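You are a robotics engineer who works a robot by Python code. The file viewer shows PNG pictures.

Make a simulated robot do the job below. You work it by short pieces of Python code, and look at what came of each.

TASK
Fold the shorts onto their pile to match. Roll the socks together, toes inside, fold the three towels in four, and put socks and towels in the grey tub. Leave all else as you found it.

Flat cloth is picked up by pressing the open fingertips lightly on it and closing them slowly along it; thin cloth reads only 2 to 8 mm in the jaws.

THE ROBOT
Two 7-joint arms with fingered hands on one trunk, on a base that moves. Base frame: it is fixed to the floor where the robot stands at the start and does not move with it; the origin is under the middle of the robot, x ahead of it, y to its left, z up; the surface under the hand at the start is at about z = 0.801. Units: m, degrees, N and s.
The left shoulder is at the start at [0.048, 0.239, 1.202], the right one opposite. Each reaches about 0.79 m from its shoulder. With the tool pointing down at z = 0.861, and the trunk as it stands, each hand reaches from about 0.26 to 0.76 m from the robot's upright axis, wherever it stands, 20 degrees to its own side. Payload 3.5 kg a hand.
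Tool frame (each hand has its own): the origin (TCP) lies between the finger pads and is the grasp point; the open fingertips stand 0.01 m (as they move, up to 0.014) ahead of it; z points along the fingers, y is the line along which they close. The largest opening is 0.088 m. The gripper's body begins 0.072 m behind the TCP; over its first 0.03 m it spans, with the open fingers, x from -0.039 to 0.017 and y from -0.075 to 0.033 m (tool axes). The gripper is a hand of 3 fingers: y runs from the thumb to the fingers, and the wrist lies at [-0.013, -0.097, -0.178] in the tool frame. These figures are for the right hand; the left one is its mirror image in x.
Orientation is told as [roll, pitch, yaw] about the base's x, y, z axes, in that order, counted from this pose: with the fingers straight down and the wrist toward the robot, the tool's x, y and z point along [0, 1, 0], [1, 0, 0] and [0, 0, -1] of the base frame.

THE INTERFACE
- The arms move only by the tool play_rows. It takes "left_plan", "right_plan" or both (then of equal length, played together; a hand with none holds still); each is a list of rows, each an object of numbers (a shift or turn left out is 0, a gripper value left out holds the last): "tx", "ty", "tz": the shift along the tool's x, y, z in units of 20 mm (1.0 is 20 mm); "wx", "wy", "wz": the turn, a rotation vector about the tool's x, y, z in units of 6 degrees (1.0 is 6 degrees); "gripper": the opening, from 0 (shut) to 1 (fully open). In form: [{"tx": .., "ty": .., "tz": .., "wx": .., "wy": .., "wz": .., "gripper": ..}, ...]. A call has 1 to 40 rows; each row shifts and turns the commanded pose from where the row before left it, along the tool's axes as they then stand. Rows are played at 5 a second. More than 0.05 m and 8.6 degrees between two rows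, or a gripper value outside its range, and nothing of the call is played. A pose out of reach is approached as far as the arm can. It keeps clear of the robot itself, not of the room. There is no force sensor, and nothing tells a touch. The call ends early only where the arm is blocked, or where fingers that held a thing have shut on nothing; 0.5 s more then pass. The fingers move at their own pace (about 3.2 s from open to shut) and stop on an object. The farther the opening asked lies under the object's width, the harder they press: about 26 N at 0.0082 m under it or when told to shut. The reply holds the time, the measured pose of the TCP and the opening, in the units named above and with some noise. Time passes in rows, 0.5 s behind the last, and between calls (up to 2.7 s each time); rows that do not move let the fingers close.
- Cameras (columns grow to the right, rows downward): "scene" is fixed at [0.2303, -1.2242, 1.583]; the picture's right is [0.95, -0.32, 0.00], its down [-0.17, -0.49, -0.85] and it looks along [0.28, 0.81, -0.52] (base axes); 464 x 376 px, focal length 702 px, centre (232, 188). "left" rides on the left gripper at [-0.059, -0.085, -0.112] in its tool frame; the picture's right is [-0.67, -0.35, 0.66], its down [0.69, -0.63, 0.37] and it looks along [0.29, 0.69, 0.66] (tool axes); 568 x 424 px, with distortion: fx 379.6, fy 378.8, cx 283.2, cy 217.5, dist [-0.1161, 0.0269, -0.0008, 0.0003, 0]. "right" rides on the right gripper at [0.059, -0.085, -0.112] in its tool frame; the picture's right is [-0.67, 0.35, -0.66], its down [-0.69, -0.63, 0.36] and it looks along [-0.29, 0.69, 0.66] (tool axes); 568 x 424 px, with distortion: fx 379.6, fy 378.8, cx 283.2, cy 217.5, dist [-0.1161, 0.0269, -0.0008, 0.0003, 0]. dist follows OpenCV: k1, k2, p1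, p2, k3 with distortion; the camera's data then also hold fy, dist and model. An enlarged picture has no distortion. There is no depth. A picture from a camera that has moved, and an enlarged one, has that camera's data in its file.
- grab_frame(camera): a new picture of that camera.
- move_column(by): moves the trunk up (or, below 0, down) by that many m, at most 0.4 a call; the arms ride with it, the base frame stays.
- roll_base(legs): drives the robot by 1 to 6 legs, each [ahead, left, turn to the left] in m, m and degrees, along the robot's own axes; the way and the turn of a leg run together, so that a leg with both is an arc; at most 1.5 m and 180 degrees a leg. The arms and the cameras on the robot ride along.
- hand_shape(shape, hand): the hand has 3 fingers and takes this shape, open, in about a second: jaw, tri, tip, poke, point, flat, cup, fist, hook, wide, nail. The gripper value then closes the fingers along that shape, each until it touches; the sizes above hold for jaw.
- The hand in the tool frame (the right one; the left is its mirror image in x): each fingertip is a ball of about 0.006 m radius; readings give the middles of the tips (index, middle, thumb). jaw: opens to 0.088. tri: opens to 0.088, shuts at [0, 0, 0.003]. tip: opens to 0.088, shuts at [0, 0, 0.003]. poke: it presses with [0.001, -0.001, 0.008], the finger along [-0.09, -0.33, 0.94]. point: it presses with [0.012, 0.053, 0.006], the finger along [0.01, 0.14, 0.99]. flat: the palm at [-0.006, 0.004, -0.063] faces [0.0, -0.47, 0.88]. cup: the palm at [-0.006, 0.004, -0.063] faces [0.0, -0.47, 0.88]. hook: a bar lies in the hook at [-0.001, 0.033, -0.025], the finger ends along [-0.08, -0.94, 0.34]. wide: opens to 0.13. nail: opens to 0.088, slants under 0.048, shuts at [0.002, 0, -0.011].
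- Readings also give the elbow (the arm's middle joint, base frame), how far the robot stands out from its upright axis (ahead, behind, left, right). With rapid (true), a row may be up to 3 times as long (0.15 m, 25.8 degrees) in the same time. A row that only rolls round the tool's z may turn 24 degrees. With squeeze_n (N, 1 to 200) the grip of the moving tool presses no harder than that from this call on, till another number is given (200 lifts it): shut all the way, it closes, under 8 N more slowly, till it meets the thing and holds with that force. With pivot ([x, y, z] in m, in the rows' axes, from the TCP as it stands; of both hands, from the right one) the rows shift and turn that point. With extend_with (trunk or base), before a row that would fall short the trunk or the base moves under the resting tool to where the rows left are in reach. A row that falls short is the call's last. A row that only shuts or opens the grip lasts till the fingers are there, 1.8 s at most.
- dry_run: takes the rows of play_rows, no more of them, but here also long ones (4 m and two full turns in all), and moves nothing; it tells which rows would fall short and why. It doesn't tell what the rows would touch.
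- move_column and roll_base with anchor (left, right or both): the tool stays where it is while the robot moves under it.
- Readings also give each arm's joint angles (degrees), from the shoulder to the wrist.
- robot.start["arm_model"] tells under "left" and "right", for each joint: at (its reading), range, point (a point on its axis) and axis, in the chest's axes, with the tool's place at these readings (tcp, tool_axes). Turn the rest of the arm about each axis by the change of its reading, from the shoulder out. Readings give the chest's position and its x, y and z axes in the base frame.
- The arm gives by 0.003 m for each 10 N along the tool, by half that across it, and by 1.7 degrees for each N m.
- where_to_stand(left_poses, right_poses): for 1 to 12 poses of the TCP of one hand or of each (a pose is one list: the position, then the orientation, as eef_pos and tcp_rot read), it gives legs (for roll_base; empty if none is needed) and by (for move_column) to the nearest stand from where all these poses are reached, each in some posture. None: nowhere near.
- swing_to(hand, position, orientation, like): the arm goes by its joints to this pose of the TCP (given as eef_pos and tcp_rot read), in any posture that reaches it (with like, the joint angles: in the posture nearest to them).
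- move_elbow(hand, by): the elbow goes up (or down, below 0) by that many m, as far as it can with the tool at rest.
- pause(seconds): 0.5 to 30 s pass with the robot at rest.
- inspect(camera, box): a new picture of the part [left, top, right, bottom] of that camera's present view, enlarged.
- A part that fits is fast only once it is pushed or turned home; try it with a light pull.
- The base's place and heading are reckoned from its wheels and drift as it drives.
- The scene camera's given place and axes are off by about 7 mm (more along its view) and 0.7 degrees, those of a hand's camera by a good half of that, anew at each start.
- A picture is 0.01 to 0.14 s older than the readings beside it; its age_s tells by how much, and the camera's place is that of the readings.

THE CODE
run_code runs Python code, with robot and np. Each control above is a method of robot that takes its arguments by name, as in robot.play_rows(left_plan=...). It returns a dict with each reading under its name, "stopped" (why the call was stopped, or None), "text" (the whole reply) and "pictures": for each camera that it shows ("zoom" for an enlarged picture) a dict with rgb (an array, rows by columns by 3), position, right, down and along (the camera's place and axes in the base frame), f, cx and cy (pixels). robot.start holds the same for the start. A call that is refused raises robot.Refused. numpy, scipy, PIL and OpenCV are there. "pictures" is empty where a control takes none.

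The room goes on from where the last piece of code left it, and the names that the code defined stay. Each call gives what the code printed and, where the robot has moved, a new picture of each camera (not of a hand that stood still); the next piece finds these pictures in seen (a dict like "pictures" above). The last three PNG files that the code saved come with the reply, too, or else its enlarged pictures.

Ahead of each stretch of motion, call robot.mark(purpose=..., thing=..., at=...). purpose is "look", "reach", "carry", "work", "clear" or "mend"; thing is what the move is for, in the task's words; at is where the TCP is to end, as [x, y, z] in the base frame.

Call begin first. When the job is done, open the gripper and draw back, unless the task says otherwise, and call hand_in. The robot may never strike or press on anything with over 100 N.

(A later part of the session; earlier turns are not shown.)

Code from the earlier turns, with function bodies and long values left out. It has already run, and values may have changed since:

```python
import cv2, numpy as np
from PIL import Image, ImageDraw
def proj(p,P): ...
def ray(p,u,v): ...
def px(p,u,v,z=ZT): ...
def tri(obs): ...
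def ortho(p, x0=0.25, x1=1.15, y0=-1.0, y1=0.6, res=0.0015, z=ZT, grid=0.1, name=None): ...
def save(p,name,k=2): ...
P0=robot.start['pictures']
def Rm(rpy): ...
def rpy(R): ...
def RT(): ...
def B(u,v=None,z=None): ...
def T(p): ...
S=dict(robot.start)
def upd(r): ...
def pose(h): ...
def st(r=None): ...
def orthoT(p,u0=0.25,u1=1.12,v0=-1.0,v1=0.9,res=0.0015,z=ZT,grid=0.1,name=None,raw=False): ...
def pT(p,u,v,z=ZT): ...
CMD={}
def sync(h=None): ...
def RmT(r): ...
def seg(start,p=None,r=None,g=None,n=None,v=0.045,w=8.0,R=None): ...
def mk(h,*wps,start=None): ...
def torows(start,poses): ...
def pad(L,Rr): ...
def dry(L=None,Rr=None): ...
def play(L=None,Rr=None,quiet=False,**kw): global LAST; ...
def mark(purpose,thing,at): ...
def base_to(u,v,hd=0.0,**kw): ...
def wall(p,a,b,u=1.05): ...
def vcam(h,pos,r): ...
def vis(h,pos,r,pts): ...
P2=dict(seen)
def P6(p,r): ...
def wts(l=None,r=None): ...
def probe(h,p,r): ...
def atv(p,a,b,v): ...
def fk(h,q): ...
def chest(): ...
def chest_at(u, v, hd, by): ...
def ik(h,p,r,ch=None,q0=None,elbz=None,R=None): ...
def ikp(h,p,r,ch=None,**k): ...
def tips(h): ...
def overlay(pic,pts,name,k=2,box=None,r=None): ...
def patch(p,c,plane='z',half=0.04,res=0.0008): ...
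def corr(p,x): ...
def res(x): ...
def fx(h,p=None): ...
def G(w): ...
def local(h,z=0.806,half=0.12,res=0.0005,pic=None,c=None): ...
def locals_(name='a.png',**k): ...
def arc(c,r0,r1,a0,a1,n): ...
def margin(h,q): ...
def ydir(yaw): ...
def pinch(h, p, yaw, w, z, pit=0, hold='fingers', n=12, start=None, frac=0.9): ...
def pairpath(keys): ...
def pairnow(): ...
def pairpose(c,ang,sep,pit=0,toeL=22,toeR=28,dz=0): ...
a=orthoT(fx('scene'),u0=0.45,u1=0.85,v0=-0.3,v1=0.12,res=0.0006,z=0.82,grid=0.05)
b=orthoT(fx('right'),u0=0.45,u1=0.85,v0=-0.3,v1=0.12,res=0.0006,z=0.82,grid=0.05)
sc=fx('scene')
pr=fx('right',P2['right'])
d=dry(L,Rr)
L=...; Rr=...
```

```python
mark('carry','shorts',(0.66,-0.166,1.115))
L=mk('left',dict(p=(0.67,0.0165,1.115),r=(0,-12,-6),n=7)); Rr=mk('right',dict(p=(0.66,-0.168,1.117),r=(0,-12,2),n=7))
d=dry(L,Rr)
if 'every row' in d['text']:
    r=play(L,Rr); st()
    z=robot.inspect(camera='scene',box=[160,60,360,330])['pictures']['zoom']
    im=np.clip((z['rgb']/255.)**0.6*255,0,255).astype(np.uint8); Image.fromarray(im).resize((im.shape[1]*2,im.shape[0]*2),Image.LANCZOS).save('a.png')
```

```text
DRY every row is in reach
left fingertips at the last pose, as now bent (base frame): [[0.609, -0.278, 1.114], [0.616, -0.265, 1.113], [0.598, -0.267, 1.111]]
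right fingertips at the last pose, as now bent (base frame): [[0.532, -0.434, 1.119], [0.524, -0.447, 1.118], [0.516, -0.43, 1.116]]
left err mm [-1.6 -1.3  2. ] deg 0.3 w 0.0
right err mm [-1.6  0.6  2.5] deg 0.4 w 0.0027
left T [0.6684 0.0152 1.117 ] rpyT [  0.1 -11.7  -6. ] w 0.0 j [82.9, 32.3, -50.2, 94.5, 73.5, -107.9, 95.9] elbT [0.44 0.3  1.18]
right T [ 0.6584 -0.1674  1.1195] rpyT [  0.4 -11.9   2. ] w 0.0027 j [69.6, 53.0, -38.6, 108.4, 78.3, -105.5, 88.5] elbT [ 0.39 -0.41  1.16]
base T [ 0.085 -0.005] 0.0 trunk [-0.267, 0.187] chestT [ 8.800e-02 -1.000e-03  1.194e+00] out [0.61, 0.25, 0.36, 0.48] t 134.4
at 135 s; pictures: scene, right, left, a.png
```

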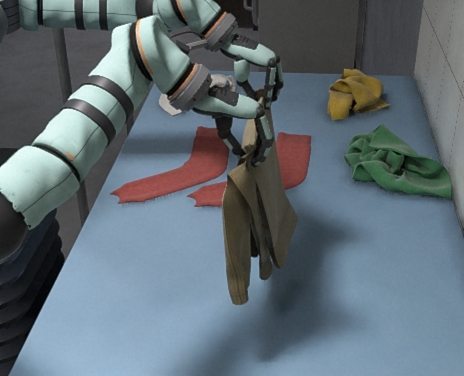

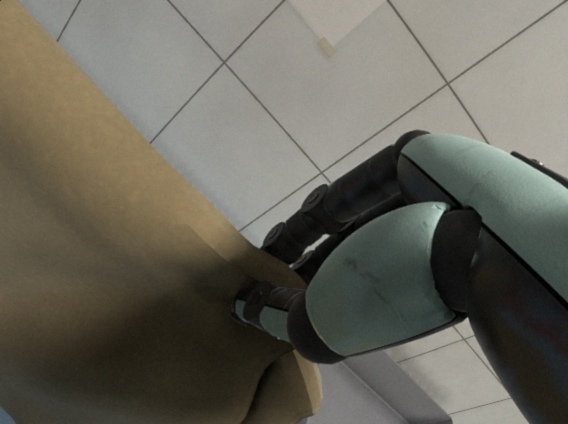

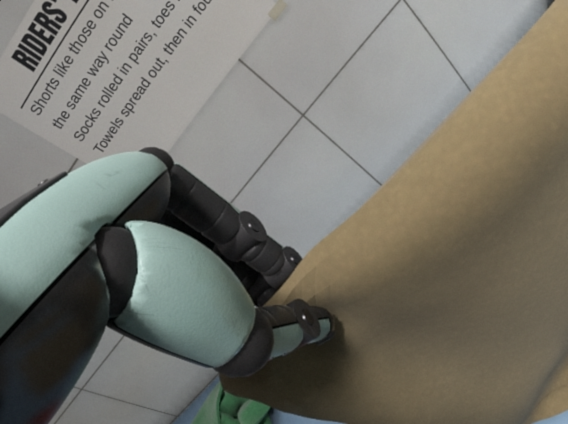

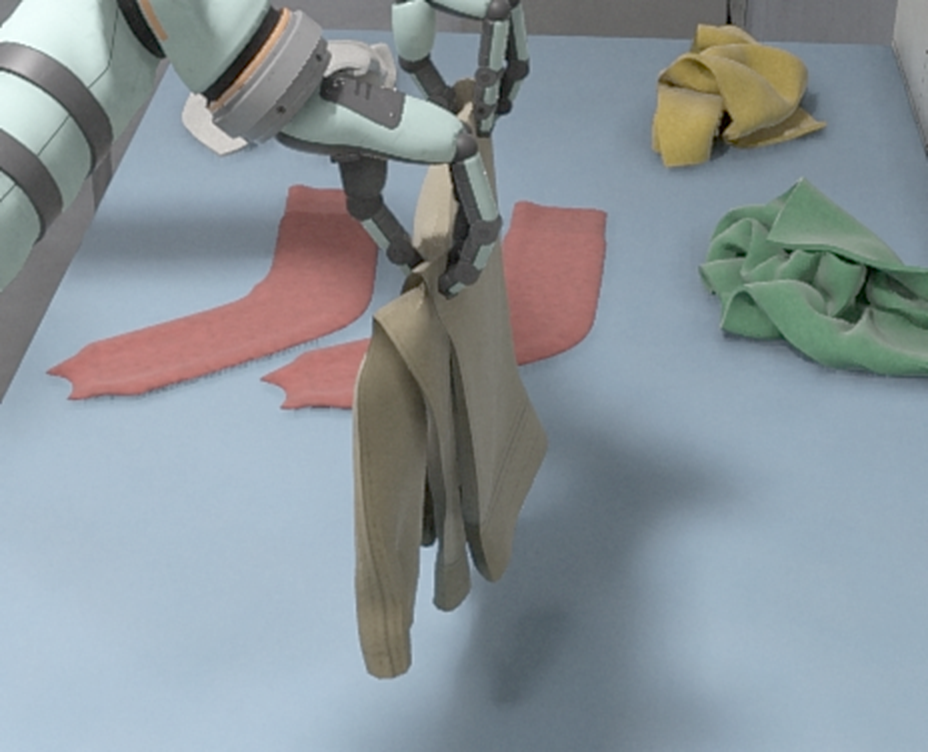

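```python
mark('carry','shorts',(0.417,-0.69,0.858))
r=base_to(0.01,-0.54,0); st(r)
lp=robot.grab_frame(camera='left')['pictures']['left']; rp=robot.grab_frame(camera='right')['pictures']['right']
a=orthoT(fx('left',lp),u0=0.6,u1=1.1,v0=-0.9,v1=-0.2,res=0.001,z=0.802,grid=0.05); b=orthoT(fx('right',rp),u0=0.6,u1=1.1,v0=-0.95,v1=-0.45,res=0.001,z=0.893,grid=0.05)
Image.fromarray(np.hstack([a,b])).save('a.png')
```

```text
left T [ 0.5913 -0.5358  1.1173] rpyT [ -0.  -12.1  -6.7] w 0.0 j [82.7, 32.4, -50.2, 94.9, 73.0, -107.7, 96.0] elbT [ 0.37 -0.25  1.18]
right T [ 0.5789 -0.7182  1.1196] rpyT [  0.4 -11.9   1.3] w 0.0027 j [69.5, 53.0, -38.6, 108.4, 78.2, -105.4, 88.5] elbT [ 0.31 -0.96  1.16]
base T [ 0.01  -0.545] -0.4 trunk [-0.268, 0.187] chestT [ 0.01  -0.545  1.194] out [0.61, 0.26, 0.36, 0.48] t 139.7
at 141 s; pictures: scene, right, left, a.png
```

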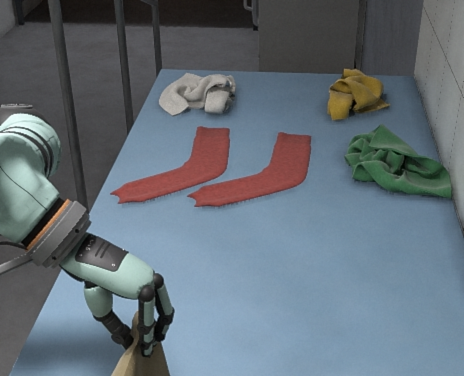

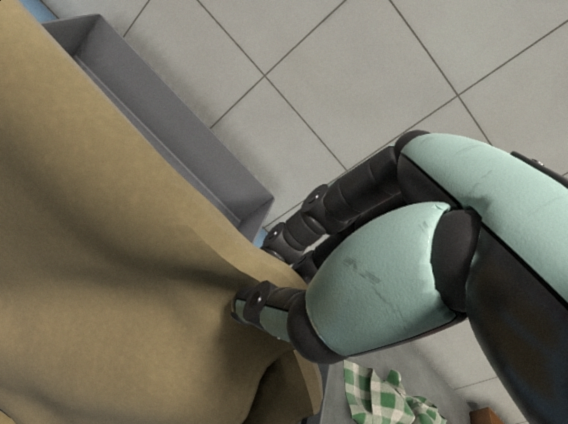

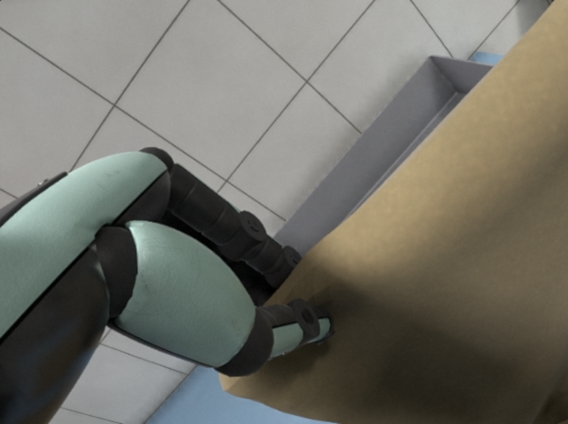

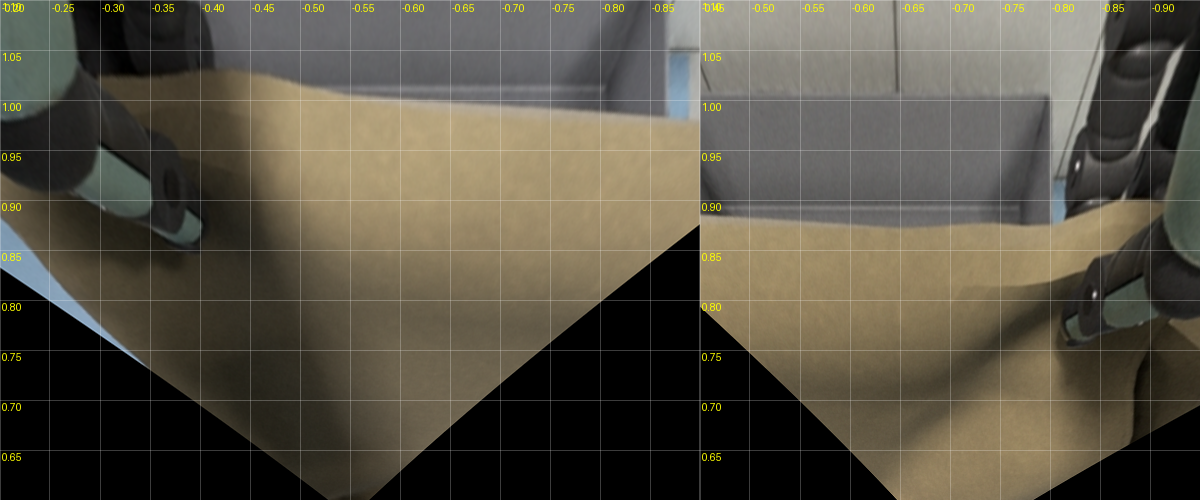

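```python
R_,L_=fx('right',rp),fx('left',lp)
print(wall(R_,266,76,1.045),wall(R_,457,94,1.045),wall(L_,307,81,1.045),wall(L_,114,105,1.045))
print(np.round(T(tri([(R_,266,76),(L_,307,81)])[0]),4), np.round(T(tri([(R_,273,199),(L_,431,55)])[0]),4),np.round(T(tri([(R_,90,14),(L_,0,0)])[0]),4))
print('tub corners',pT(R_,273,199,0.893),pT(R_,90,14,0.893),pT(fx('right',P2['right']),232,65,0.893))
```

```text
[ 1.045 -0.649  1.007] [ 1.045 -0.845  1.204] [ 1.045 -0.651  1.004] [ 1.045 -0.452  1.202]
[ 1.0303 -0.6496  1.0105] [ 0.9761 -0.7933  0.908 ] [ 0.5006 -0.6155  1.2013]
tub corners [ 0.9986 -0.7992  0.893 ] [ 0.9866 -0.412   0.893 ] [ 0.6943 -0.7901  0.893 ]
at 141 s; pictures: none, as the robot has not moved
```

```python
path=[(0.645,1.10,-20,3),(0.648,1.065,-22,3),(0.603,1.005,-25,4),(0.53,0.945,-25,5),(0.462,0.888,-25,5),(0.428,0.862,-25,4)]
L=mk('left',*[dict(p=(u,-0.514,z),r=(0,pt,-7),n=n) for u,z,pt,n in path])
Rr=mk('right',*[dict(p=(u-0.014,-0.695,z),r=(0,pt,1),n=n) for u,z,pt,n in path])
d=dry(L,Rr)
if 'every row' in d['text']:
    r=play(L,Rr); st()
```

```text
DRY every row is in reach
left fingertips at the last pose, as now bent (base frame): [[0.164, -0.654, 0.86], [0.172, -0.641, 0.859], [0.154, -0.643, 0.855]]
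right fingertips at the last pose, as now bent (base frame): [[0.085, -0.805, 0.863], [0.076, -0.818, 0.862], [0.07, -0.801, 0.857]]
left err mm [-0.6 -0.1  0.4] deg 0.3 w 0.0
right err mm [-0.3  0.2 -0.3] deg 0.3 w 0.0025
left T [ 0.4274 -0.5141  0.8624] rpyT [  0.1 -25.2  -7.2] w 0.0 j [39.7, 31.8, -72.3, 120.7, 12.1, -103.3, 113.6] elbT [ 0.24 -0.19  0.98]
right T [ 0.4137 -0.6948  0.8617] rpyT [ -0.3 -24.9   1.3] w 0.0025 j [24.2, 47.3, -60.1, 130.9, 5.7, -92.5, 106.0] elbT [ 0.16 -0.98  0.98]
base T [ 0.01  -0.545] -0.4 trunk [-0.268, 0.187] chestT [ 0.009 -0.545  1.194] out [0.44, 0.26, 0.41, 0.5] t 146.8
at 147 s; pictures: scene, right, left
```

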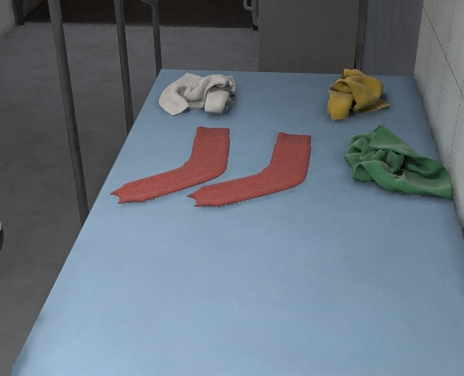

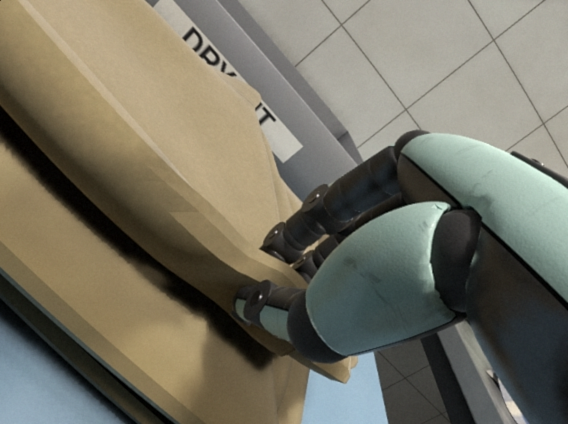

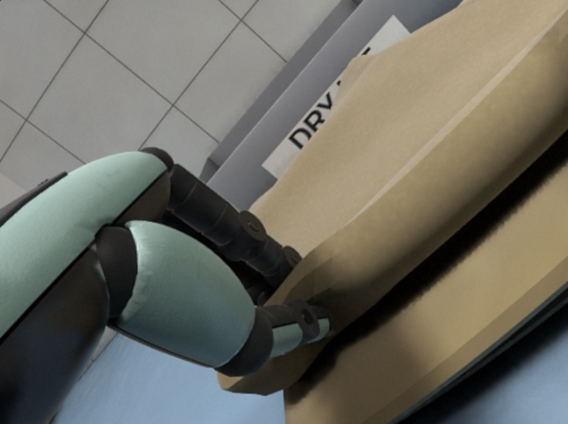

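```python
locals_(z=0.835,half=0.125)
R_,L_=fx('right'),fx('left')
X,e=tri([(R_,260,97),(L_,352,57)]); print(np.round(T(X),4),e)
```

```text
[ 0.6393 -0.6436  0.8701] [array([-0.,  0.]), array([-0., -0.])]
at 147 s; pictures: a.png
```

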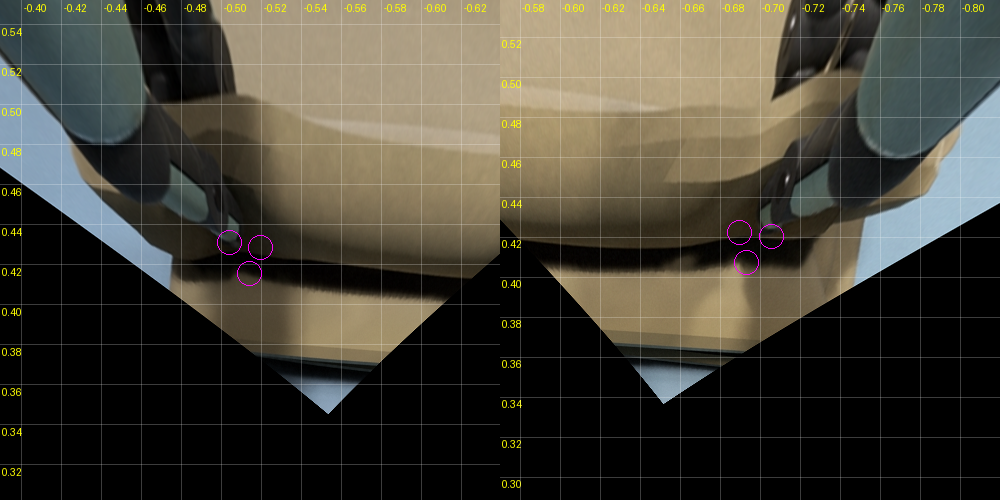

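```python
L=mk('left',dict(p=(0.423,-0.515,0.861),n=1),dict(p=(0.405,-0.513,0.862),r=(0,-20,-7),g=G(0.045),n=7),dict(p=(0.372,-0.51,0.882),r=(0,-15,-7),g=G(0.06),n=3),dict(p=(0.385,-0.47,0.96),r=(0,-5,-15),n=3),dict(p=(0.42,-0.42,1.08),r=(0,12,-30),n=5))
Rr=mk('right',dict(p=(0.409,-0.696,0.861),n=1),dict(p=(0.391,-0.696,0.862),r=(0,-20,1),g=G(0.045),n=7),dict(p=(0.362,-0.696,0.882),r=(0,-13,1),g=G(0.06),n=3),dict(p=(0.39,-0.70,0.96),r=(0,-3,10),n=3),dict(p=(0.44,-0.72,1.08),r=(0,12,25),n=5))
d=dry(L,Rr)
if 'every row' in d['text']:
    mark('clear','shorts',(0.44,-0.72,1.08))
    r=play(L,Rr); st()
    lp=robot.grab_frame(camera='left')['pictures']['left']; rp=robot.grab_frame(camera='right')['pictures']['right']
    a=orthoT(fx('left',lp),u0=0.3,u1=0.75,v0=-0.85,v1=-0.4,res=0.0007,z=0.855,grid=0.05); b=orthoT(fx('right',rp),u0=0.3,u1=0.75,v0=-0.85,v1=-0.4,res=0.0007,z=0.855,grid=0.05)
    Image.fromarray(np.hstack([a,b])).save('a.png')
```

```text
DRY every row is in reach
left fingertips at the last pose, as now bent (base frame): [[0.193, -0.562, 1.077], [0.206, -0.554, 1.076], [0.189, -0.548, 1.081]]
right fingertips at the last pose, as now bent (base frame): [[0.094, -0.834, 1.076], [0.092, -0.85, 1.076], [0.079, -0.837, 1.08]]
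left err mm [-0.6  0.6  0.3] deg 0.3 w 0.0591
right err mm [-0.1 -0.1  0.7] deg 0.1 w 0.0597
left T [ 0.4194 -0.4194  1.0803] rpyT [ -0.2  11.8 -30.1] w 0.0591 j [62.0, 48.0, -28.6, 125.2, 119.7, -133.5, 92.7] elbT [ 0.31 -0.14  1.12]
right T [ 0.4399 -0.7201  1.0807] rpyT [ 0.  11.9 25.1] w 0.0597 j [60.0, 54.6, -27.2, 121.5, 116.9, -127.0, 84.2] elbT [ 0.28 -0.98  1.13]
base T [ 0.01  -0.545] -0.4 trunk [-0.268, 0.187] chestT [ 0.01  -0.545  1.194] out [0.5, 0.26, 0.48, 0.51] t 151.0
at 151 s; pictures: scene, right, left, a.png
```

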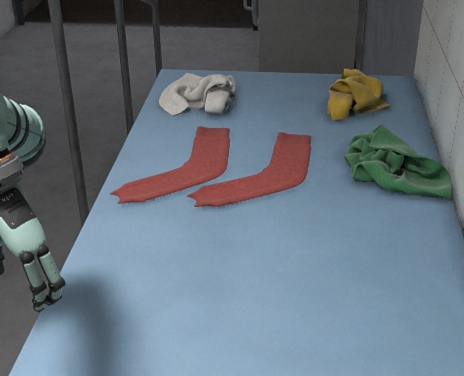

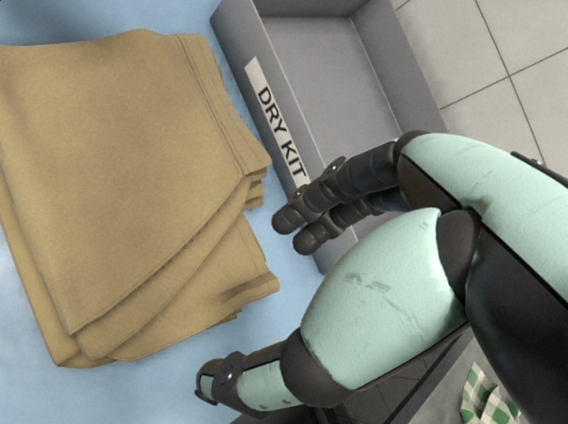

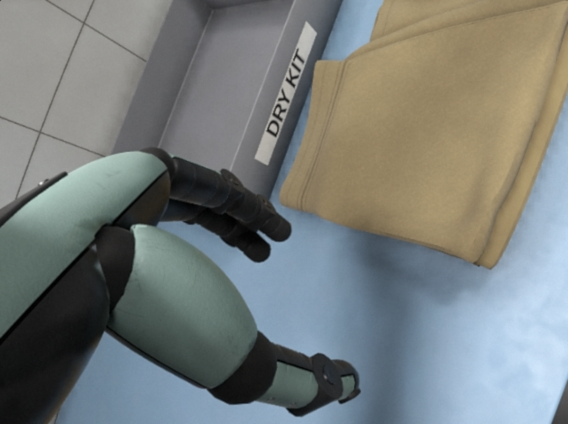

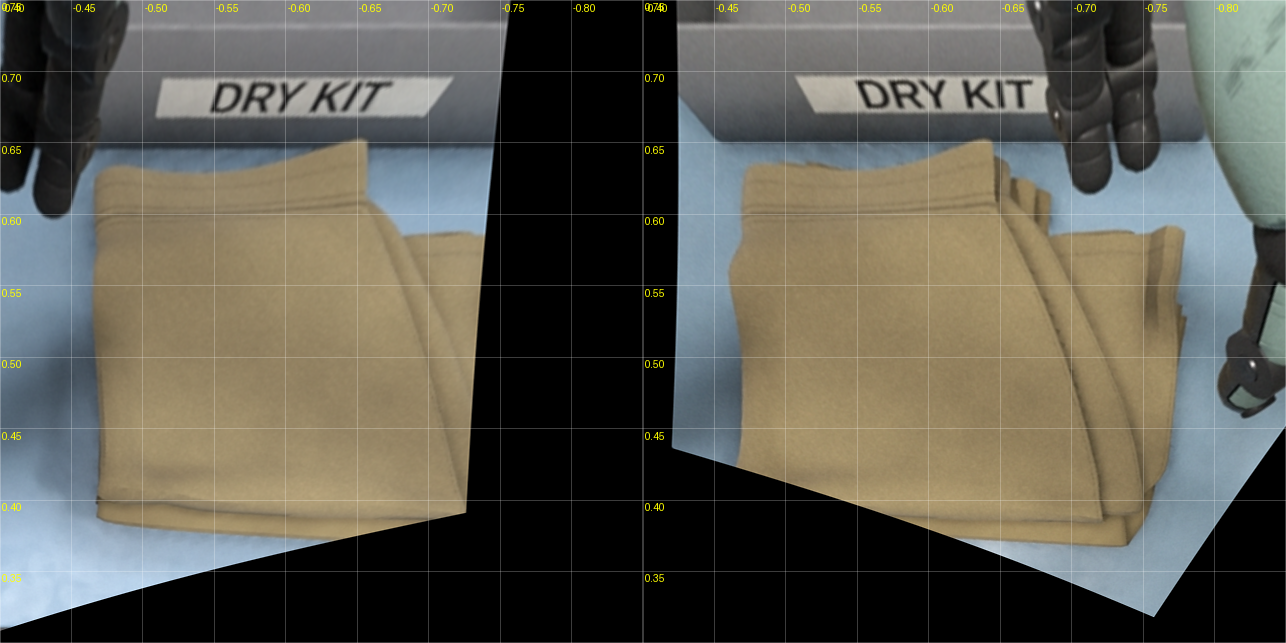

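```python
P12=dict(seen)
z=robot.inspect(camera='scene',box=[100,110,330,220])['pictures']['zoom']
a=orthoT(fx('scene',z),u0=0.3,u1=0.8,v0=0.12,v1=0.62,res=0.0007,z=0.805,grid=0.05)
b=orthoT(fx('left',P0['left']),u0=0.3,u1=0.8,v0=0.12,v1=0.62,res=0.0007,z=0.805,grid=0.05)
Image.fromarray(np.hstack([a,b])).save('a.png')
wts(l=[((0.705,0.51,0.81),(0,0,-90)),((0.505,0.53,0.81),(0,0,-90))],r=[((0.52,0.22,0.81),(0,0,30)),((0.36,0.215,0.81),(0,0,35))])
wts(l=[((0.85,0.75,0.85),(0,0,0))],r=[((0.45,0.75,0.85),(0,0,0))])
wts(l=[((0.6,1.0,0.85),(0,0,0))],r=[((0.6,0.55,0.85),(0,0,0))])
```

```text
legs: [[0.075, 0.825, 0.0], [0.0, 0.0, -30.0]] | by: -0.1
legs: [[0.075, 1.2, 0.0], [0.0, 0.0, -15.0]] | by: -0.1
legs: [[0.15, 0.975, 0.0]] | by: -0.1
at 151 s; pictures: scene, a.png
```

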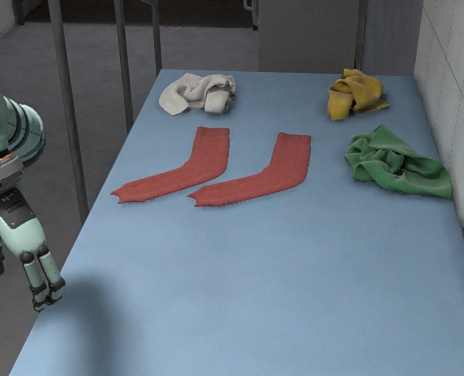

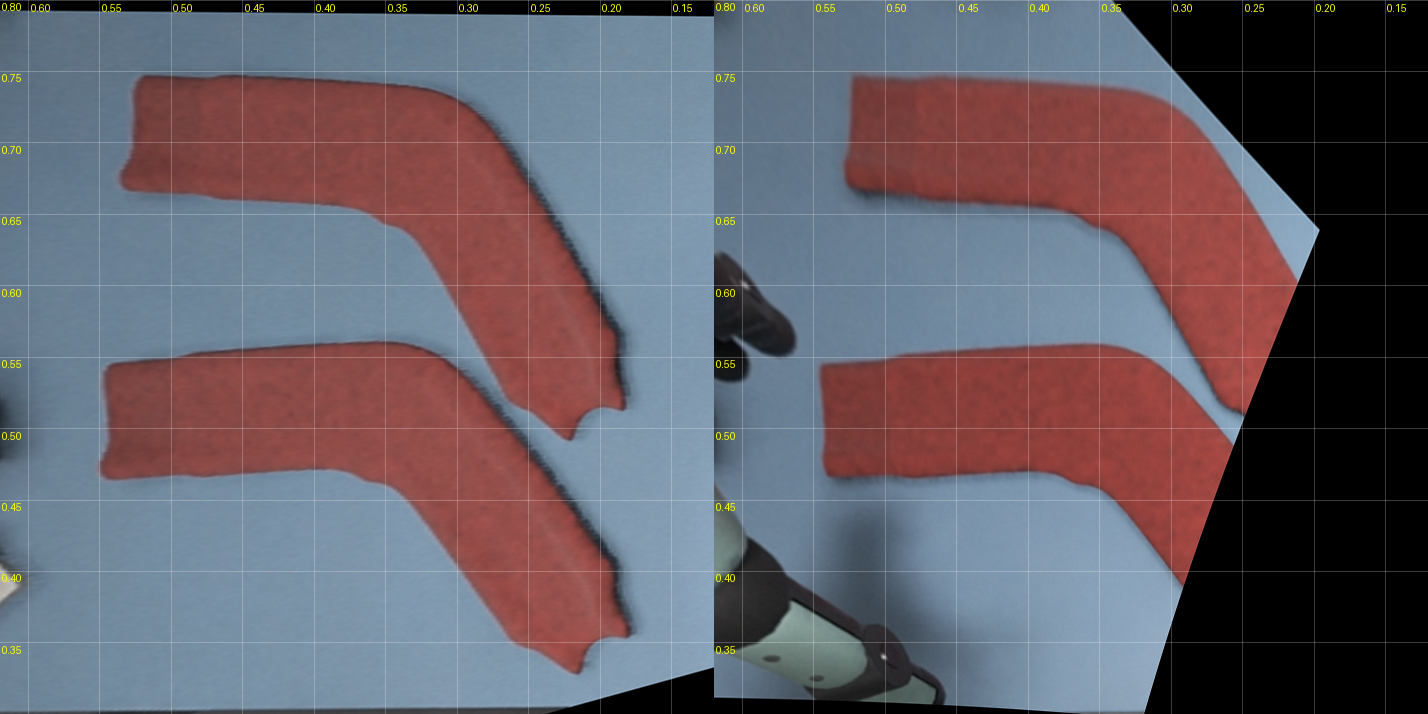

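```python
cuffF=np.array([0.706,0.527]);toeF=np.array([0.5025,0.203]);cuffN=np.array([0.505,0.544]);toeN=np.array([0.341,0.198])
gl=((0.706,0.511,0.812),(0,0,-93)); gr=((0.522,0.215,0.812),(0,0,31))
for bu,bv,hd,by in((0.07,0.36,-25,-0.08),(0.07,0.42,-25,-0.08),(0.07,0.42,-15,-0.08),(0.05,0.45,-25,-0.06)):
    ch=chest_at(bu,bv,hd,by);print(bu,bv,hd,by)
    ikp('left',*gl,ch); ikp('right',*gr,ch); ikp('left',(0.505,0.51,0.82),(0,0,-86),ch); ikp('right',(0.375,0.225,0.82),(0,0,38),ch); ikp('right',(0.36,0.215,0.82),(0,-35,38),ch);ikp('right',(0.40,0.245,0.83),(0,65,38),ch)
```

```text
0.07 0.36 -25 -0.08
left (0.706, 0.511, 0.812) (0, 0, -93) err 0.0 0.0 q [  37.   34.   26.   77.  111. -138.  -21.] elbow [0.451 0.62  0.899]
right (0.522, 0.215, 0.812) (0, 0, 31) err 0.0 0.0 q [ 57.  22. -49. 102.  66. -86.  40.] elbow [ 0.238 -0.032  0.919]
left (0.505, 0.51, 0.82) (0, 0, -86) err 0.0 0.0 q [   8.   16.   34.  130.  135. -162.   20.] elbow [0.287 0.629 0.819]
right (0.375, 0.225, 0.82) (0, 0, 38) err 0.0 0.0 q [ 42.  30. -51. 133.  66. -99.  50.] elbow [ 0.157 -0.062  0.884]
right (0.36, 0.215, 0.82) (0, -35, 38) err 0.0 0.0 q [ 10.  39. -41. 136.  44. -39.   4.] elbow [-0.015 -0.056  0.858]
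right (0.4, 0.245, 0.83) (0, 65, 38) err 0.0 0.0 q [  85.    3.  -74.   73.  141. -148.   84.] elbow [0.339 0.074 1.019]
0.07 0.42 -25 -0.08
left (0.706, 0.511, 0.812) (0, 0, -93) err 0.0 0.0 q [  38.   35.   14.   79.  107. -124.  -22.] elbow [0.458 0.674 0.903]
right (0.522, 0.215, 0.812) (0, 0, 31) err 0.0 0.0 q [ 53.  27. -42. 102.  71. -85.  31.] elbow [0.213 0.002 0.916]
left (0.505, 0.51, 0.82) (0, 0, -86) err 0.0 0.0 q [  13.   10.   25.  132.  125. -162.   24.] elbow [0.296 0.646 0.811]
right (0.375, 0.225, 0.82) (0, 0, 38) err 0.0 0.0 q [ 35.  37. -40. 134.  73. -97.  38.] elbow [ 0.113 -0.025  0.885]
right (0.36, 0.215, 0.82) (0, -35, 38) err 0.0 0.0 q [ -3.  19. -13. 133.  81. -66. -26.] elbow [-0.048  0.108  0.822]
right (0.4, 0.245, 0.83) (0, 65, 38) err 0.0 0.0 q [  84.   13.  -74.   80.  141. -148.   82.] elbow [0.329 0.082 1.02 ]
0.07 0.42 -15 -0.08
left (0.706, 0.511, 0.812) (0, 0, -93) err 0.0 0.0 q [  51.   33.   -3.   67.  105. -114.  -29.] elbow [0.454 0.69  0.934]
right (0.522, 0.215, 0.812) (0, 0, 31) err 0.0 0.0 q [ 44.  38. -35. 113.  70. -87.  37.] elbow [ 0.228 -0.016  0.911]
left (0.505, 0.51, 0.82) (0, 0, -86) err 0.0 0.0 q [  20.   18.    8.  125.  109. -139.   11.] elbow [0.3   0.698 0.825]
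right (0.375, 0.225, 0.82) (0, 0, 38) err 0.0 0.0 q [ 25.  45. -32. 142.  70. -95.  42.] elbow [ 0.127 -0.043  0.893]
right (0.36, 0.215, 0.82) (0, -35, 38) err 0.0 0.0 q [-15.   7.   1. 139.  86. -76. -32.] elbow [-0.042  0.162  0.827]
right (0.4, 0.245, 0.83) (0, 65, 38) err 0.0 0.0 q [  80.   27.  -73.   93.  142. -144.   88.] elbow [0.364 0.059 1.02 ]
0.05 0.45 -25 -0.06
left (0.706, 0.511, 0.812) (0, 0, -93) err 0.0 0.0 q [  43.   38.    1.   66.  103. -108.  -33.] elbow [0.454 0.698 0.951]
right (0.522, 0.215, 0.812) (0, 0, 31) err 0.0 0.0 q [ 52.  27. -42.  92.  72. -78.  20.] elbow [0.188 0.035 0.944]
left (0.505, 0.51, 0.82) (0, 0, -86) err 0.0 0.0 q [  11.   22.   12.  124.  100. -125.    2.] elbow [0.294 0.726 0.851]
right (0.375, 0.225, 0.82) (0, 0, 38) err 0.0 0.0 q [ 33.  37. -37. 125.  74. -89.  26.] elbow [0.078 0.005 0.909]
right (0.36, 0.215, 0.82) (0, -35, 38) err 0.0 0.0 q [ -0.  12.  -6. 123.  88. -75. -33.] elbow [-0.043  0.163  0.834]
right (0.4, 0.245, 0.83) (0, 65, 38) err 0.0 0.0 q [  77.   12.  -69.   72.  134. -152.   74.] elbow [0.291 0.116 1.022]
at 151 s; pictures: none, as the robot has not moved
```

```python
mark('reach','socks',(0.522,0.215,0.87))
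r=base_to(0.05,0.42,-22); st(r)
if not r['stopped']:
    r=upd(robot.move_column(by=-0.05)); sync()
    L=mk('left',dict(p=(0.706,0.511,0.88),r=(0,0,-93),g=G(0.044),n=9))
    Rr=mk('right',dict(p=(0.522,0.215,0.88),r=(0,0,31),g=G(0.044),n=9))
    d=dry(L,Rr)
    if 'every row' in d['text']:
        r=play(L,Rr); st()
        lp=robot.grab_frame(camera='left')['pictures']['left']; rp=robot.grab_frame(camera='right')['pictures']['right']
        Image.fromarray(np.hstack([local('left',0.805,pic=lp),local('right',0.805,pic=rp)])).save('a.png')
```

```text
left T [0.4884 0.3739 1.0797] rpyT [ -0.2  11.8 -52.3] w 0.0591 j [61.9, 47.9, -28.7, 125.2, 119.5, -133.4, 92.8] elbT [0.49 0.67 1.12]
right T [0.393  0.0882 1.0801] rpyT [-0.  11.9  2.7] w 0.0597 j [60.0, 54.6, -27.3, 121.6, 116.8, -127.0, 84.3] elbT [ 0.15 -0.09  1.13]
base T [0.065 0.419] -22.9 trunk [-0.268, 0.187] chestT [0.062 0.414 1.194] out [0.5, 0.26, 0.48, 0.51] t 156.0
DRY every row is in reach
left fingertips at the last pose, as now bent (base frame): [[0.836, 0.129, 0.875], [0.848, 0.122, 0.876], [0.875, 0.189, 0.877]]
right fingertips at the last pose, as now bent (base frame): [[0.6, -0.023, 0.876], [0.601, -0.037, 0.876], [0.528, -0.036, 0.877]]
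left err mm [-0.3 -0.  -1.5] deg 0.5 w 0.0433
right err mm [ 1.  -0.5 -1. ] deg 0.2 w 0.0446
left T [0.7057 0.511  0.8785] rpyT [ -0.4   0.  -93.3] w 0.0433 j [54.0, 65.7, -41.6, 71.7, 133.2, -82.5, -40.1] elbT [0.48 0.75 1.07]
right T [0.523  0.2145 0.879 ] rpyT [-0.1  0.2 31. ] w 0.0446 j [68.4, 39.4, -60.0, 101.5, 78.2, -70.4, 39.2] elbT [ 0.23 -0.04  1.04]
base T [0.064 0.419] -22.9 trunk [-0.218, 0.237] chestT [0.077 0.408 1.142] out [0.59, 0.26, 0.54, 0.42] t 159.6
at 160 s; pictures: scene, right, left, a.png
```

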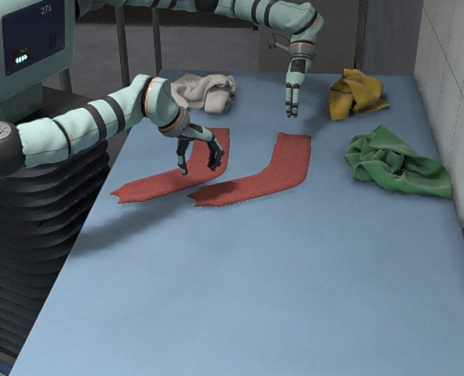

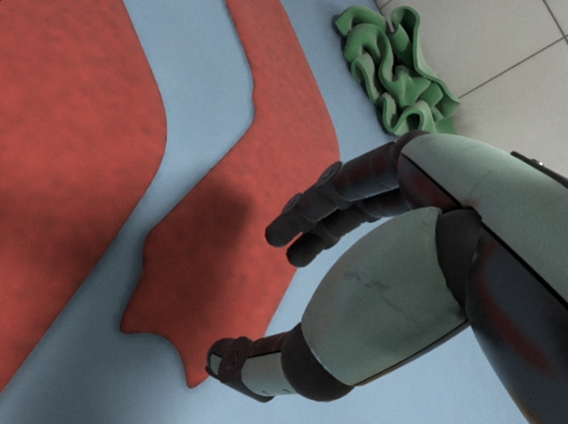

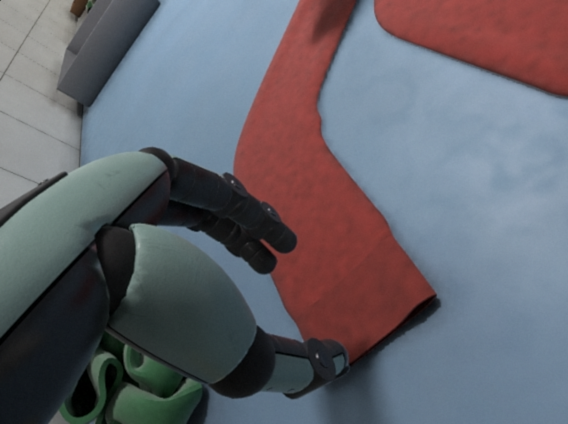

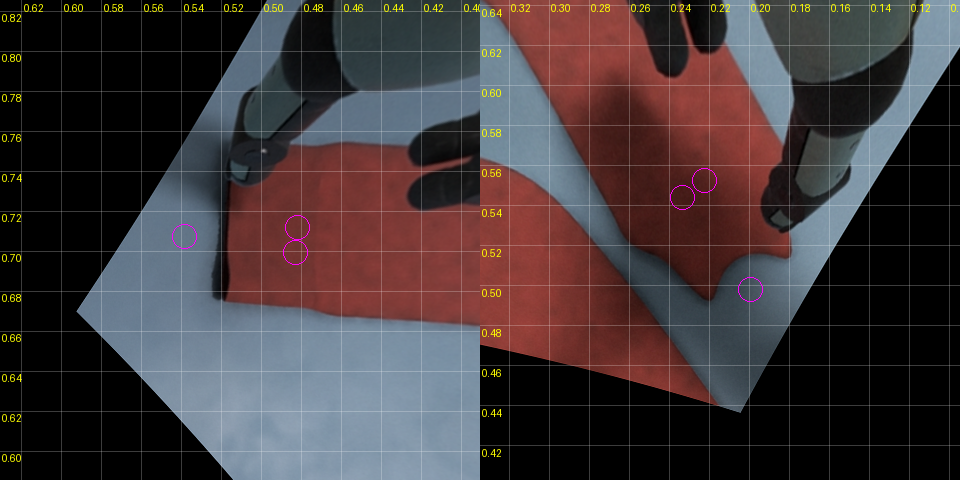

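```python
def rigid(A,Bq):
    A=np.array(A,float);Bq=np.array(Bq,float);a=A-A.mean(0);b=Bq-Bq.mean(0)
    th=np.arctan2((a[:,0]*b[:,1]-a[:,1]*b[:,0]).sum(),(a*b).sum());R=np.array([[np.cos(th),-np.sin(th)],[np.sin(th),np.cos(th)]])
    return R,Bq.mean(0)-R@A.mean(0),np.degrees(th)
DR=[np.eye(2),np.zeros(2)]
def setdrift(true,odo):
    R,t,th=rigid(true,odo);DR[0],DR[1]=R,t;print('drift',round(th,2),np.round(R@np.mean(true,0)+t-np.mean(true,0),4))
def odo(p): return DR[0]@np.array(p[:2],float)+DR[1]
def sfx(p=None):
    q=dict(fx('scene',p));M=np.eye(3);M[:2,:2]=DR[0];M=RT()@M@RT().T
    q['position']=M@q['position']+B(DR[1][0],DR[1][1],0)
    for k in('right','down','along'): q[k]=M@q[k]
    return q
setdrift([(0.706,0.527),(0.5025,0.203)],[(0.714,0.523),(0.503,0.200)])
L=mk('left',dict(p=(0.714,0.505,0.845),n=1)); L+=pinch('left',(0.714,0.505),-93,0.044,0.8105,-2,start=L[-1],n=9)
Rr=mk('right',dict(p=(0.527,0.215,0.845),n=1)); Rr+=pinch('right',(0.527,0.215),31,0.044,0.8105,-2,start=Rr[-1],n=9)
d=dry(L,Rr)
if 'every row' in d['text']:
    mark('reach','socks',T(Rr[-1][0]))
    r=play(L,Rr); st()
    if not r['stopped']:
        gL,gR=T(CMD['left'][0]),T(CMD['right'][0])
        Rk,tk,thk=rigid([odo(cuffF),odo(toeF)],[odo(cuffN),odo(toeN)]); tL=Rk@gL[:2]+tk; tR=Rk@gR[:2]+tk; print(gL,gR,tL,tR,thk)
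        mark('carry','socks',(*tR,0.82))
        L=mk('left',dict(p=gL+[0,0,0.03],n=2),dict(p=(*(0.65*gL[:2]+0.35*tL),0.92),r=(0,-2,-93+2),n=5)); Rr=mk('right',dict(p=gR+[0,0,0.03],n=2),dict(p=(*(0.65*gR[:2]+0.35*tR),0.92),r=(0,-2,33),n=5))
        r=play(L,Rr); st()
        z=robot.inspect(camera='scene',box=[100,60,330,230])['pictures']['zoom']; save(z,'b.png',1.8)
```

```text
drift -1.02 [ 0.0043 -0.0035]
DRY every row is in reach
left fingertips at the last pose, as now bent (base frame): [[0.834, 0.109, 0.807], [0.847, 0.102, 0.807], [0.865, 0.155, 0.805]]
right fingertips at the last pose, as now bent (base frame): [[0.616, -0.024, 0.807], [0.618, -0.038, 0.807], [0.56, -0.035, 0.805]]
left err mm [-0.9  0.3  1.2] deg 0.6 w 0.0044
right err mm [0.8 0.4 2. ] deg 0.1 w 0.0051
left T [0.712  0.4855 0.8117] rpyT [ -0.5  -2.1 -92.7] w 0.0044 j [51.9, 55.8, -41.2, 61.8, 128.4, -77.9, -47.9] elbT [0.48 0.72 1.03]
right T [0.5447 0.2256 0.8125] rpyT [ 0.  -2.1 31. ] w 0.0051 j [62.8, 32.5, -61.7, 90.9, 68.9, -60.2, 31.0] elbT [ 0.23 -0.01  1.  ]
base T [0.064 0.419] -22.9 trunk [-0.218, 0.237] chestT [0.076 0.408 1.142] out [0.6, 0.26, 0.52, 0.39] t 163.5
[0.71296375 0.48522714 0.8105    ] [0.54397191 0.22519775 0.8105    ] [0.51653117 0.50591472] [0.37938048 0.22777229] 6.7719609272388945
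left err mm [-0.1  0.1 -1.1] deg 0.6 w 0.0004
right err mm [ 0.6 -0.1 -1.4] deg 0.5 w 0.0004
left T [0.6441 0.4926 0.9189] rpyT [ -0.5  -1.7 -91.2] w 0.0004 j [49.0, 75.6, -39.2, 94.3, 130.7, -73.0, -28.0] elbT [0.45 0.79 1.1 ]
right T [0.4869 0.226  0.9186] rpyT [-0.3 -1.8 32.6] w 0.0004 j [69.4, 44.3, -58.4, 113.3, 79.7, -73.9, 46.3] elbT [ 0.22 -0.06  1.06]
base T [0.064 0.419] -22.9 trunk [-0.218, 0.237] chestT [0.077 0.408 1.142] out [0.54, 0.26, 0.57, 0.44] t 165.7
at 166 s; pictures: scene, right, left, b.png
```

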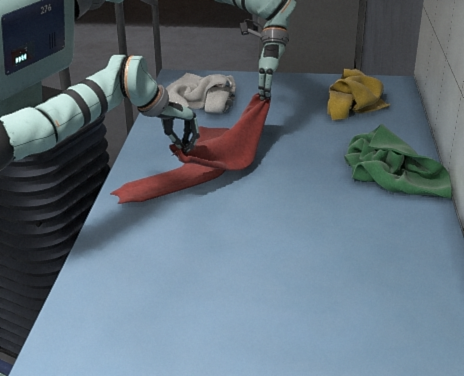

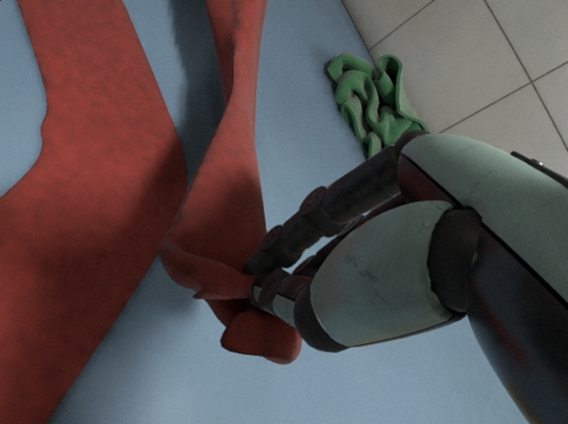

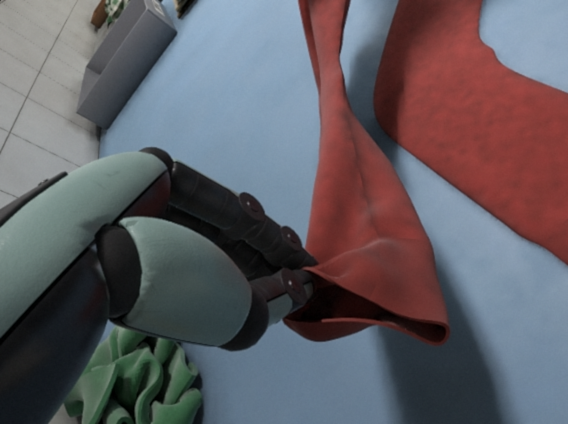

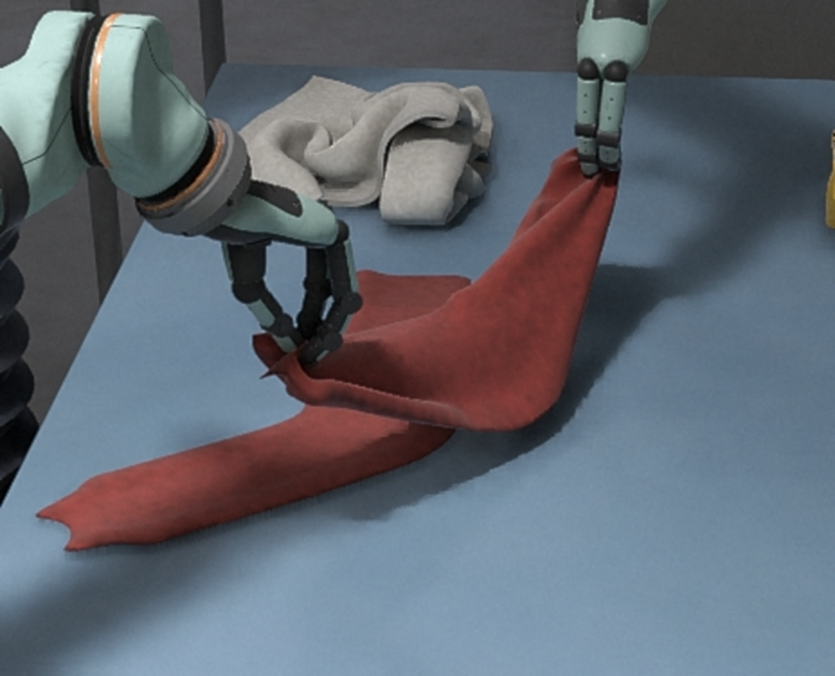

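```python
cl,cr=T(CMD['left'][0]),T(CMD['right'][0])
def lerp(a,b,f): return np.array(a,float)*(1-f)+np.array(b,float)*f
L=mk('left',dict(p=(*lerp(cl[:2],tL,0.42),0.89),r=(0,-5,-89),n=4),dict(p=(*lerp(cl[:2],tL,0.85),0.85),r=(0,-10,-87),n=5),dict(p=(*tL,0.823),r=(0,-15,-86),n=4))
Rr=mk('right',dict(p=(*lerp(cr[:2],tR,0.42),0.89),r=(0,-5,35),n=4),dict(p=(*lerp(cr[:2],tR,0.85),0.85),r=(0,-10,37),n=5),dict(p=(*tR,0.823),r=(0,-15,38),n=4))
d=dry(L,Rr)
if 'every row' in d['text']:
    r=play(L,Rr); st()
    z=robot.inspect(camera='scene',box=[90,90,270,220])['pictures']['zoom']; save(z,'b.png',1.8)
```

```text
DRY every row is in reach
left fingertips at the last pose, as now bent (base frame): [[0.673, 0.227, 0.821], [0.689, 0.229, 0.821], [0.681, 0.235, 0.823]]
right fingertips at the last pose, as now bent (base frame): [[0.447, 0.048, 0.82], [0.448, 0.031, 0.82], [0.442, 0.041, 0.822]]
left err mm [-0.1  0.6 -1.2] deg 0.3 w 0.0002
right err mm [ 1.  -0.8 -1.1] deg 0.2 w 0.0
left T [0.5165 0.5065 0.8218] rpyT [ -0.3 -14.9 -85.8] w 0.0002 j [11.0, 80.5, -29.6, 117.6, 120.4, -34.0, -47.8] elbT [0.36 0.87 1.07]
right T [0.3803 0.227  0.8219] rpyT [  0.  -15.   37.8] w 0.0 j [37.8, 53.4, -57.8, 129.7, 47.0, -49.2, 34.9] elbT [ 0.08 -0.08  0.98]
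base T [0.064 0.419] -22.9 trunk [-0.218, 0.237] chestT [0.077 0.408 1.143] out [0.41, 0.26, 0.6, 0.52] t 170.0
at 170 s; pictures: scene, right, left, b.png
```

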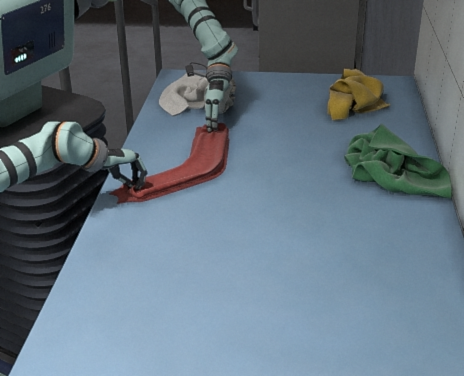

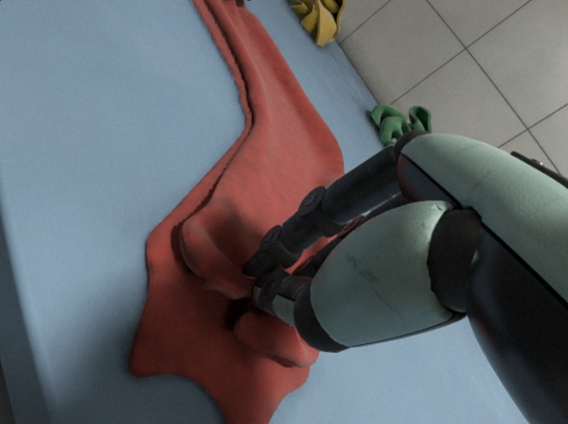

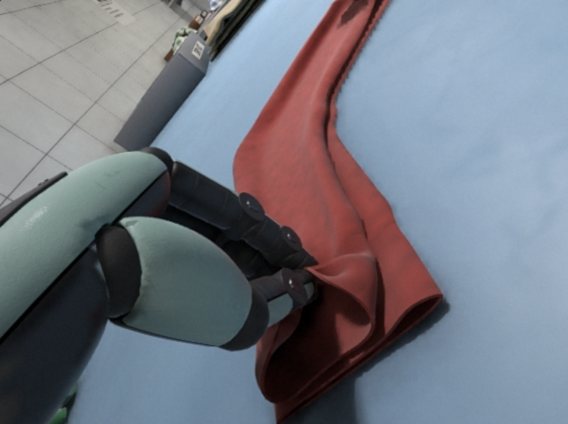

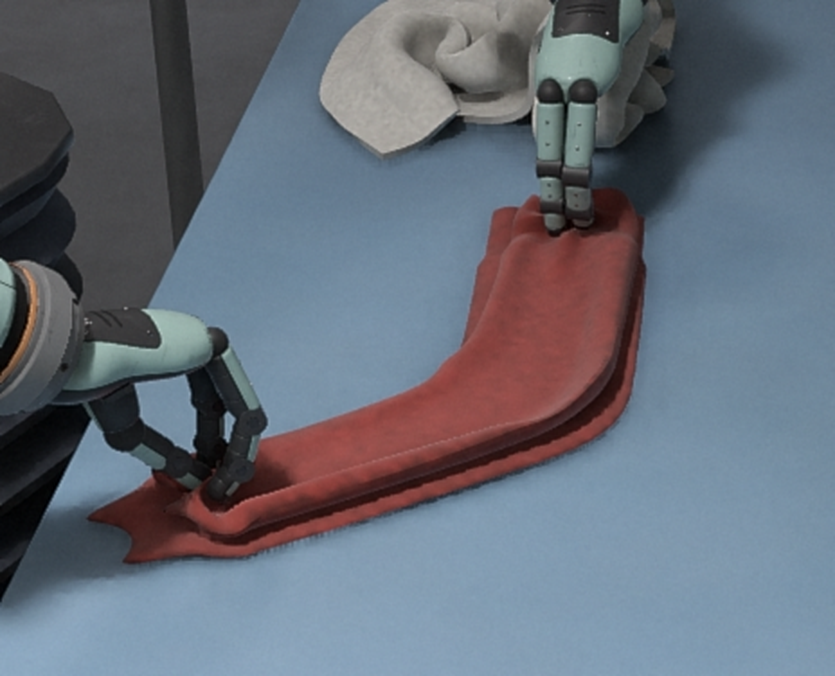

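```python
dL=ydir(-86);dR=ydir(38)
pl=np.array([tL[0]-0.007,tL[1],0.823]);pr_=np.array([tR[0]-0.004,tR[1]+0.002,0.823])
L=mk('left',dict(p=pl,n=1),dict(p=pl-dL*0.018+[0,0,0.002],r=(0,-5,-86),g=G(0.04),n=6),dict(p=pl-dL*0.03+[0,0,0.04],n=2),dict(p=(0.53,0.56,0.96),r=(0,5,-100),n=4))
Rr=mk('right',dict(p=pr_,n=1),dict(p=pr_-dR*0.018+[0,0,0.002],r=(0,-5,38),g=G(0.04),n=6),dict(p=pr_-dR*0.025+[0,0,0.035],n=2),dict(p=(0.358,0.211,0.87),r=(0,0,38),g=G(0.05),n=4))
d=dry(L,Rr)
if 'every row' in d['text']:
    mark('clear','socks',(0.358,0.211,0.87))
    r=play(L,Rr); st()
    lp=robot.grab_frame(camera='left')['pictures']['left']; rp=robot.grab_frame(camera='right')['pictures']['right']
    z=robot.inspect(camera='scene',box=[90,90,270,220])['pictures']['zoom']; save(z,'b.png',1.8)
    a=orthoT(sfx(z),u0=0.29,u1=0.62,v0=0.13,v1=0.6,res=0.00069,z=0.81,grid=0.05)
    b=local('right',0.806,pic=rp); n=min(len(a),len(b))
    Image.fromarray(np.hstack([a[:n],b[:n]])).save('a.png')
```

```text
DRY every row is in reach
left fingertips at the last pose, as now bent (base frame): [[0.708, 0.273, 0.955], [0.724, 0.271, 0.957], [0.716, 0.278, 0.959]]
right fingertips at the last pose, as now bent (base frame): [[0.419, 0.042, 0.866], [0.422, 0.025, 0.867], [0.415, 0.035, 0.869]]
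left err mm [ 0.6  0.4 -0.6] deg 0.5 w 0.0372
right err mm [ 1.   0.1 -1.7] deg 0.4 w 0.0485
left T [0.5306 0.5604 0.9594] rpyT [  -0.5    5.  -100.2] w 0.0372 j [29.3, 100.6, -25.2, 119.9, 141.3, -68.8, -33.7] elbT [0.38 0.86 1.19]
right T [0.359  0.2111 0.8683] rpyT [-0.2  0.1 37.7] w 0.0485 j [53.5, 57.1, -59.7, 136.3, 69.7, -72.2, 48.1] elbT [ 0.13 -0.1   1.03]
base T [0.064 0.419] -22.9 trunk [-0.218, 0.237] chestT [0.077 0.408 1.143] out [0.43, 0.26, 0.6, 0.51] t 173.1
at 173 s; pictures: scene, right, left, b.png, a.png
```

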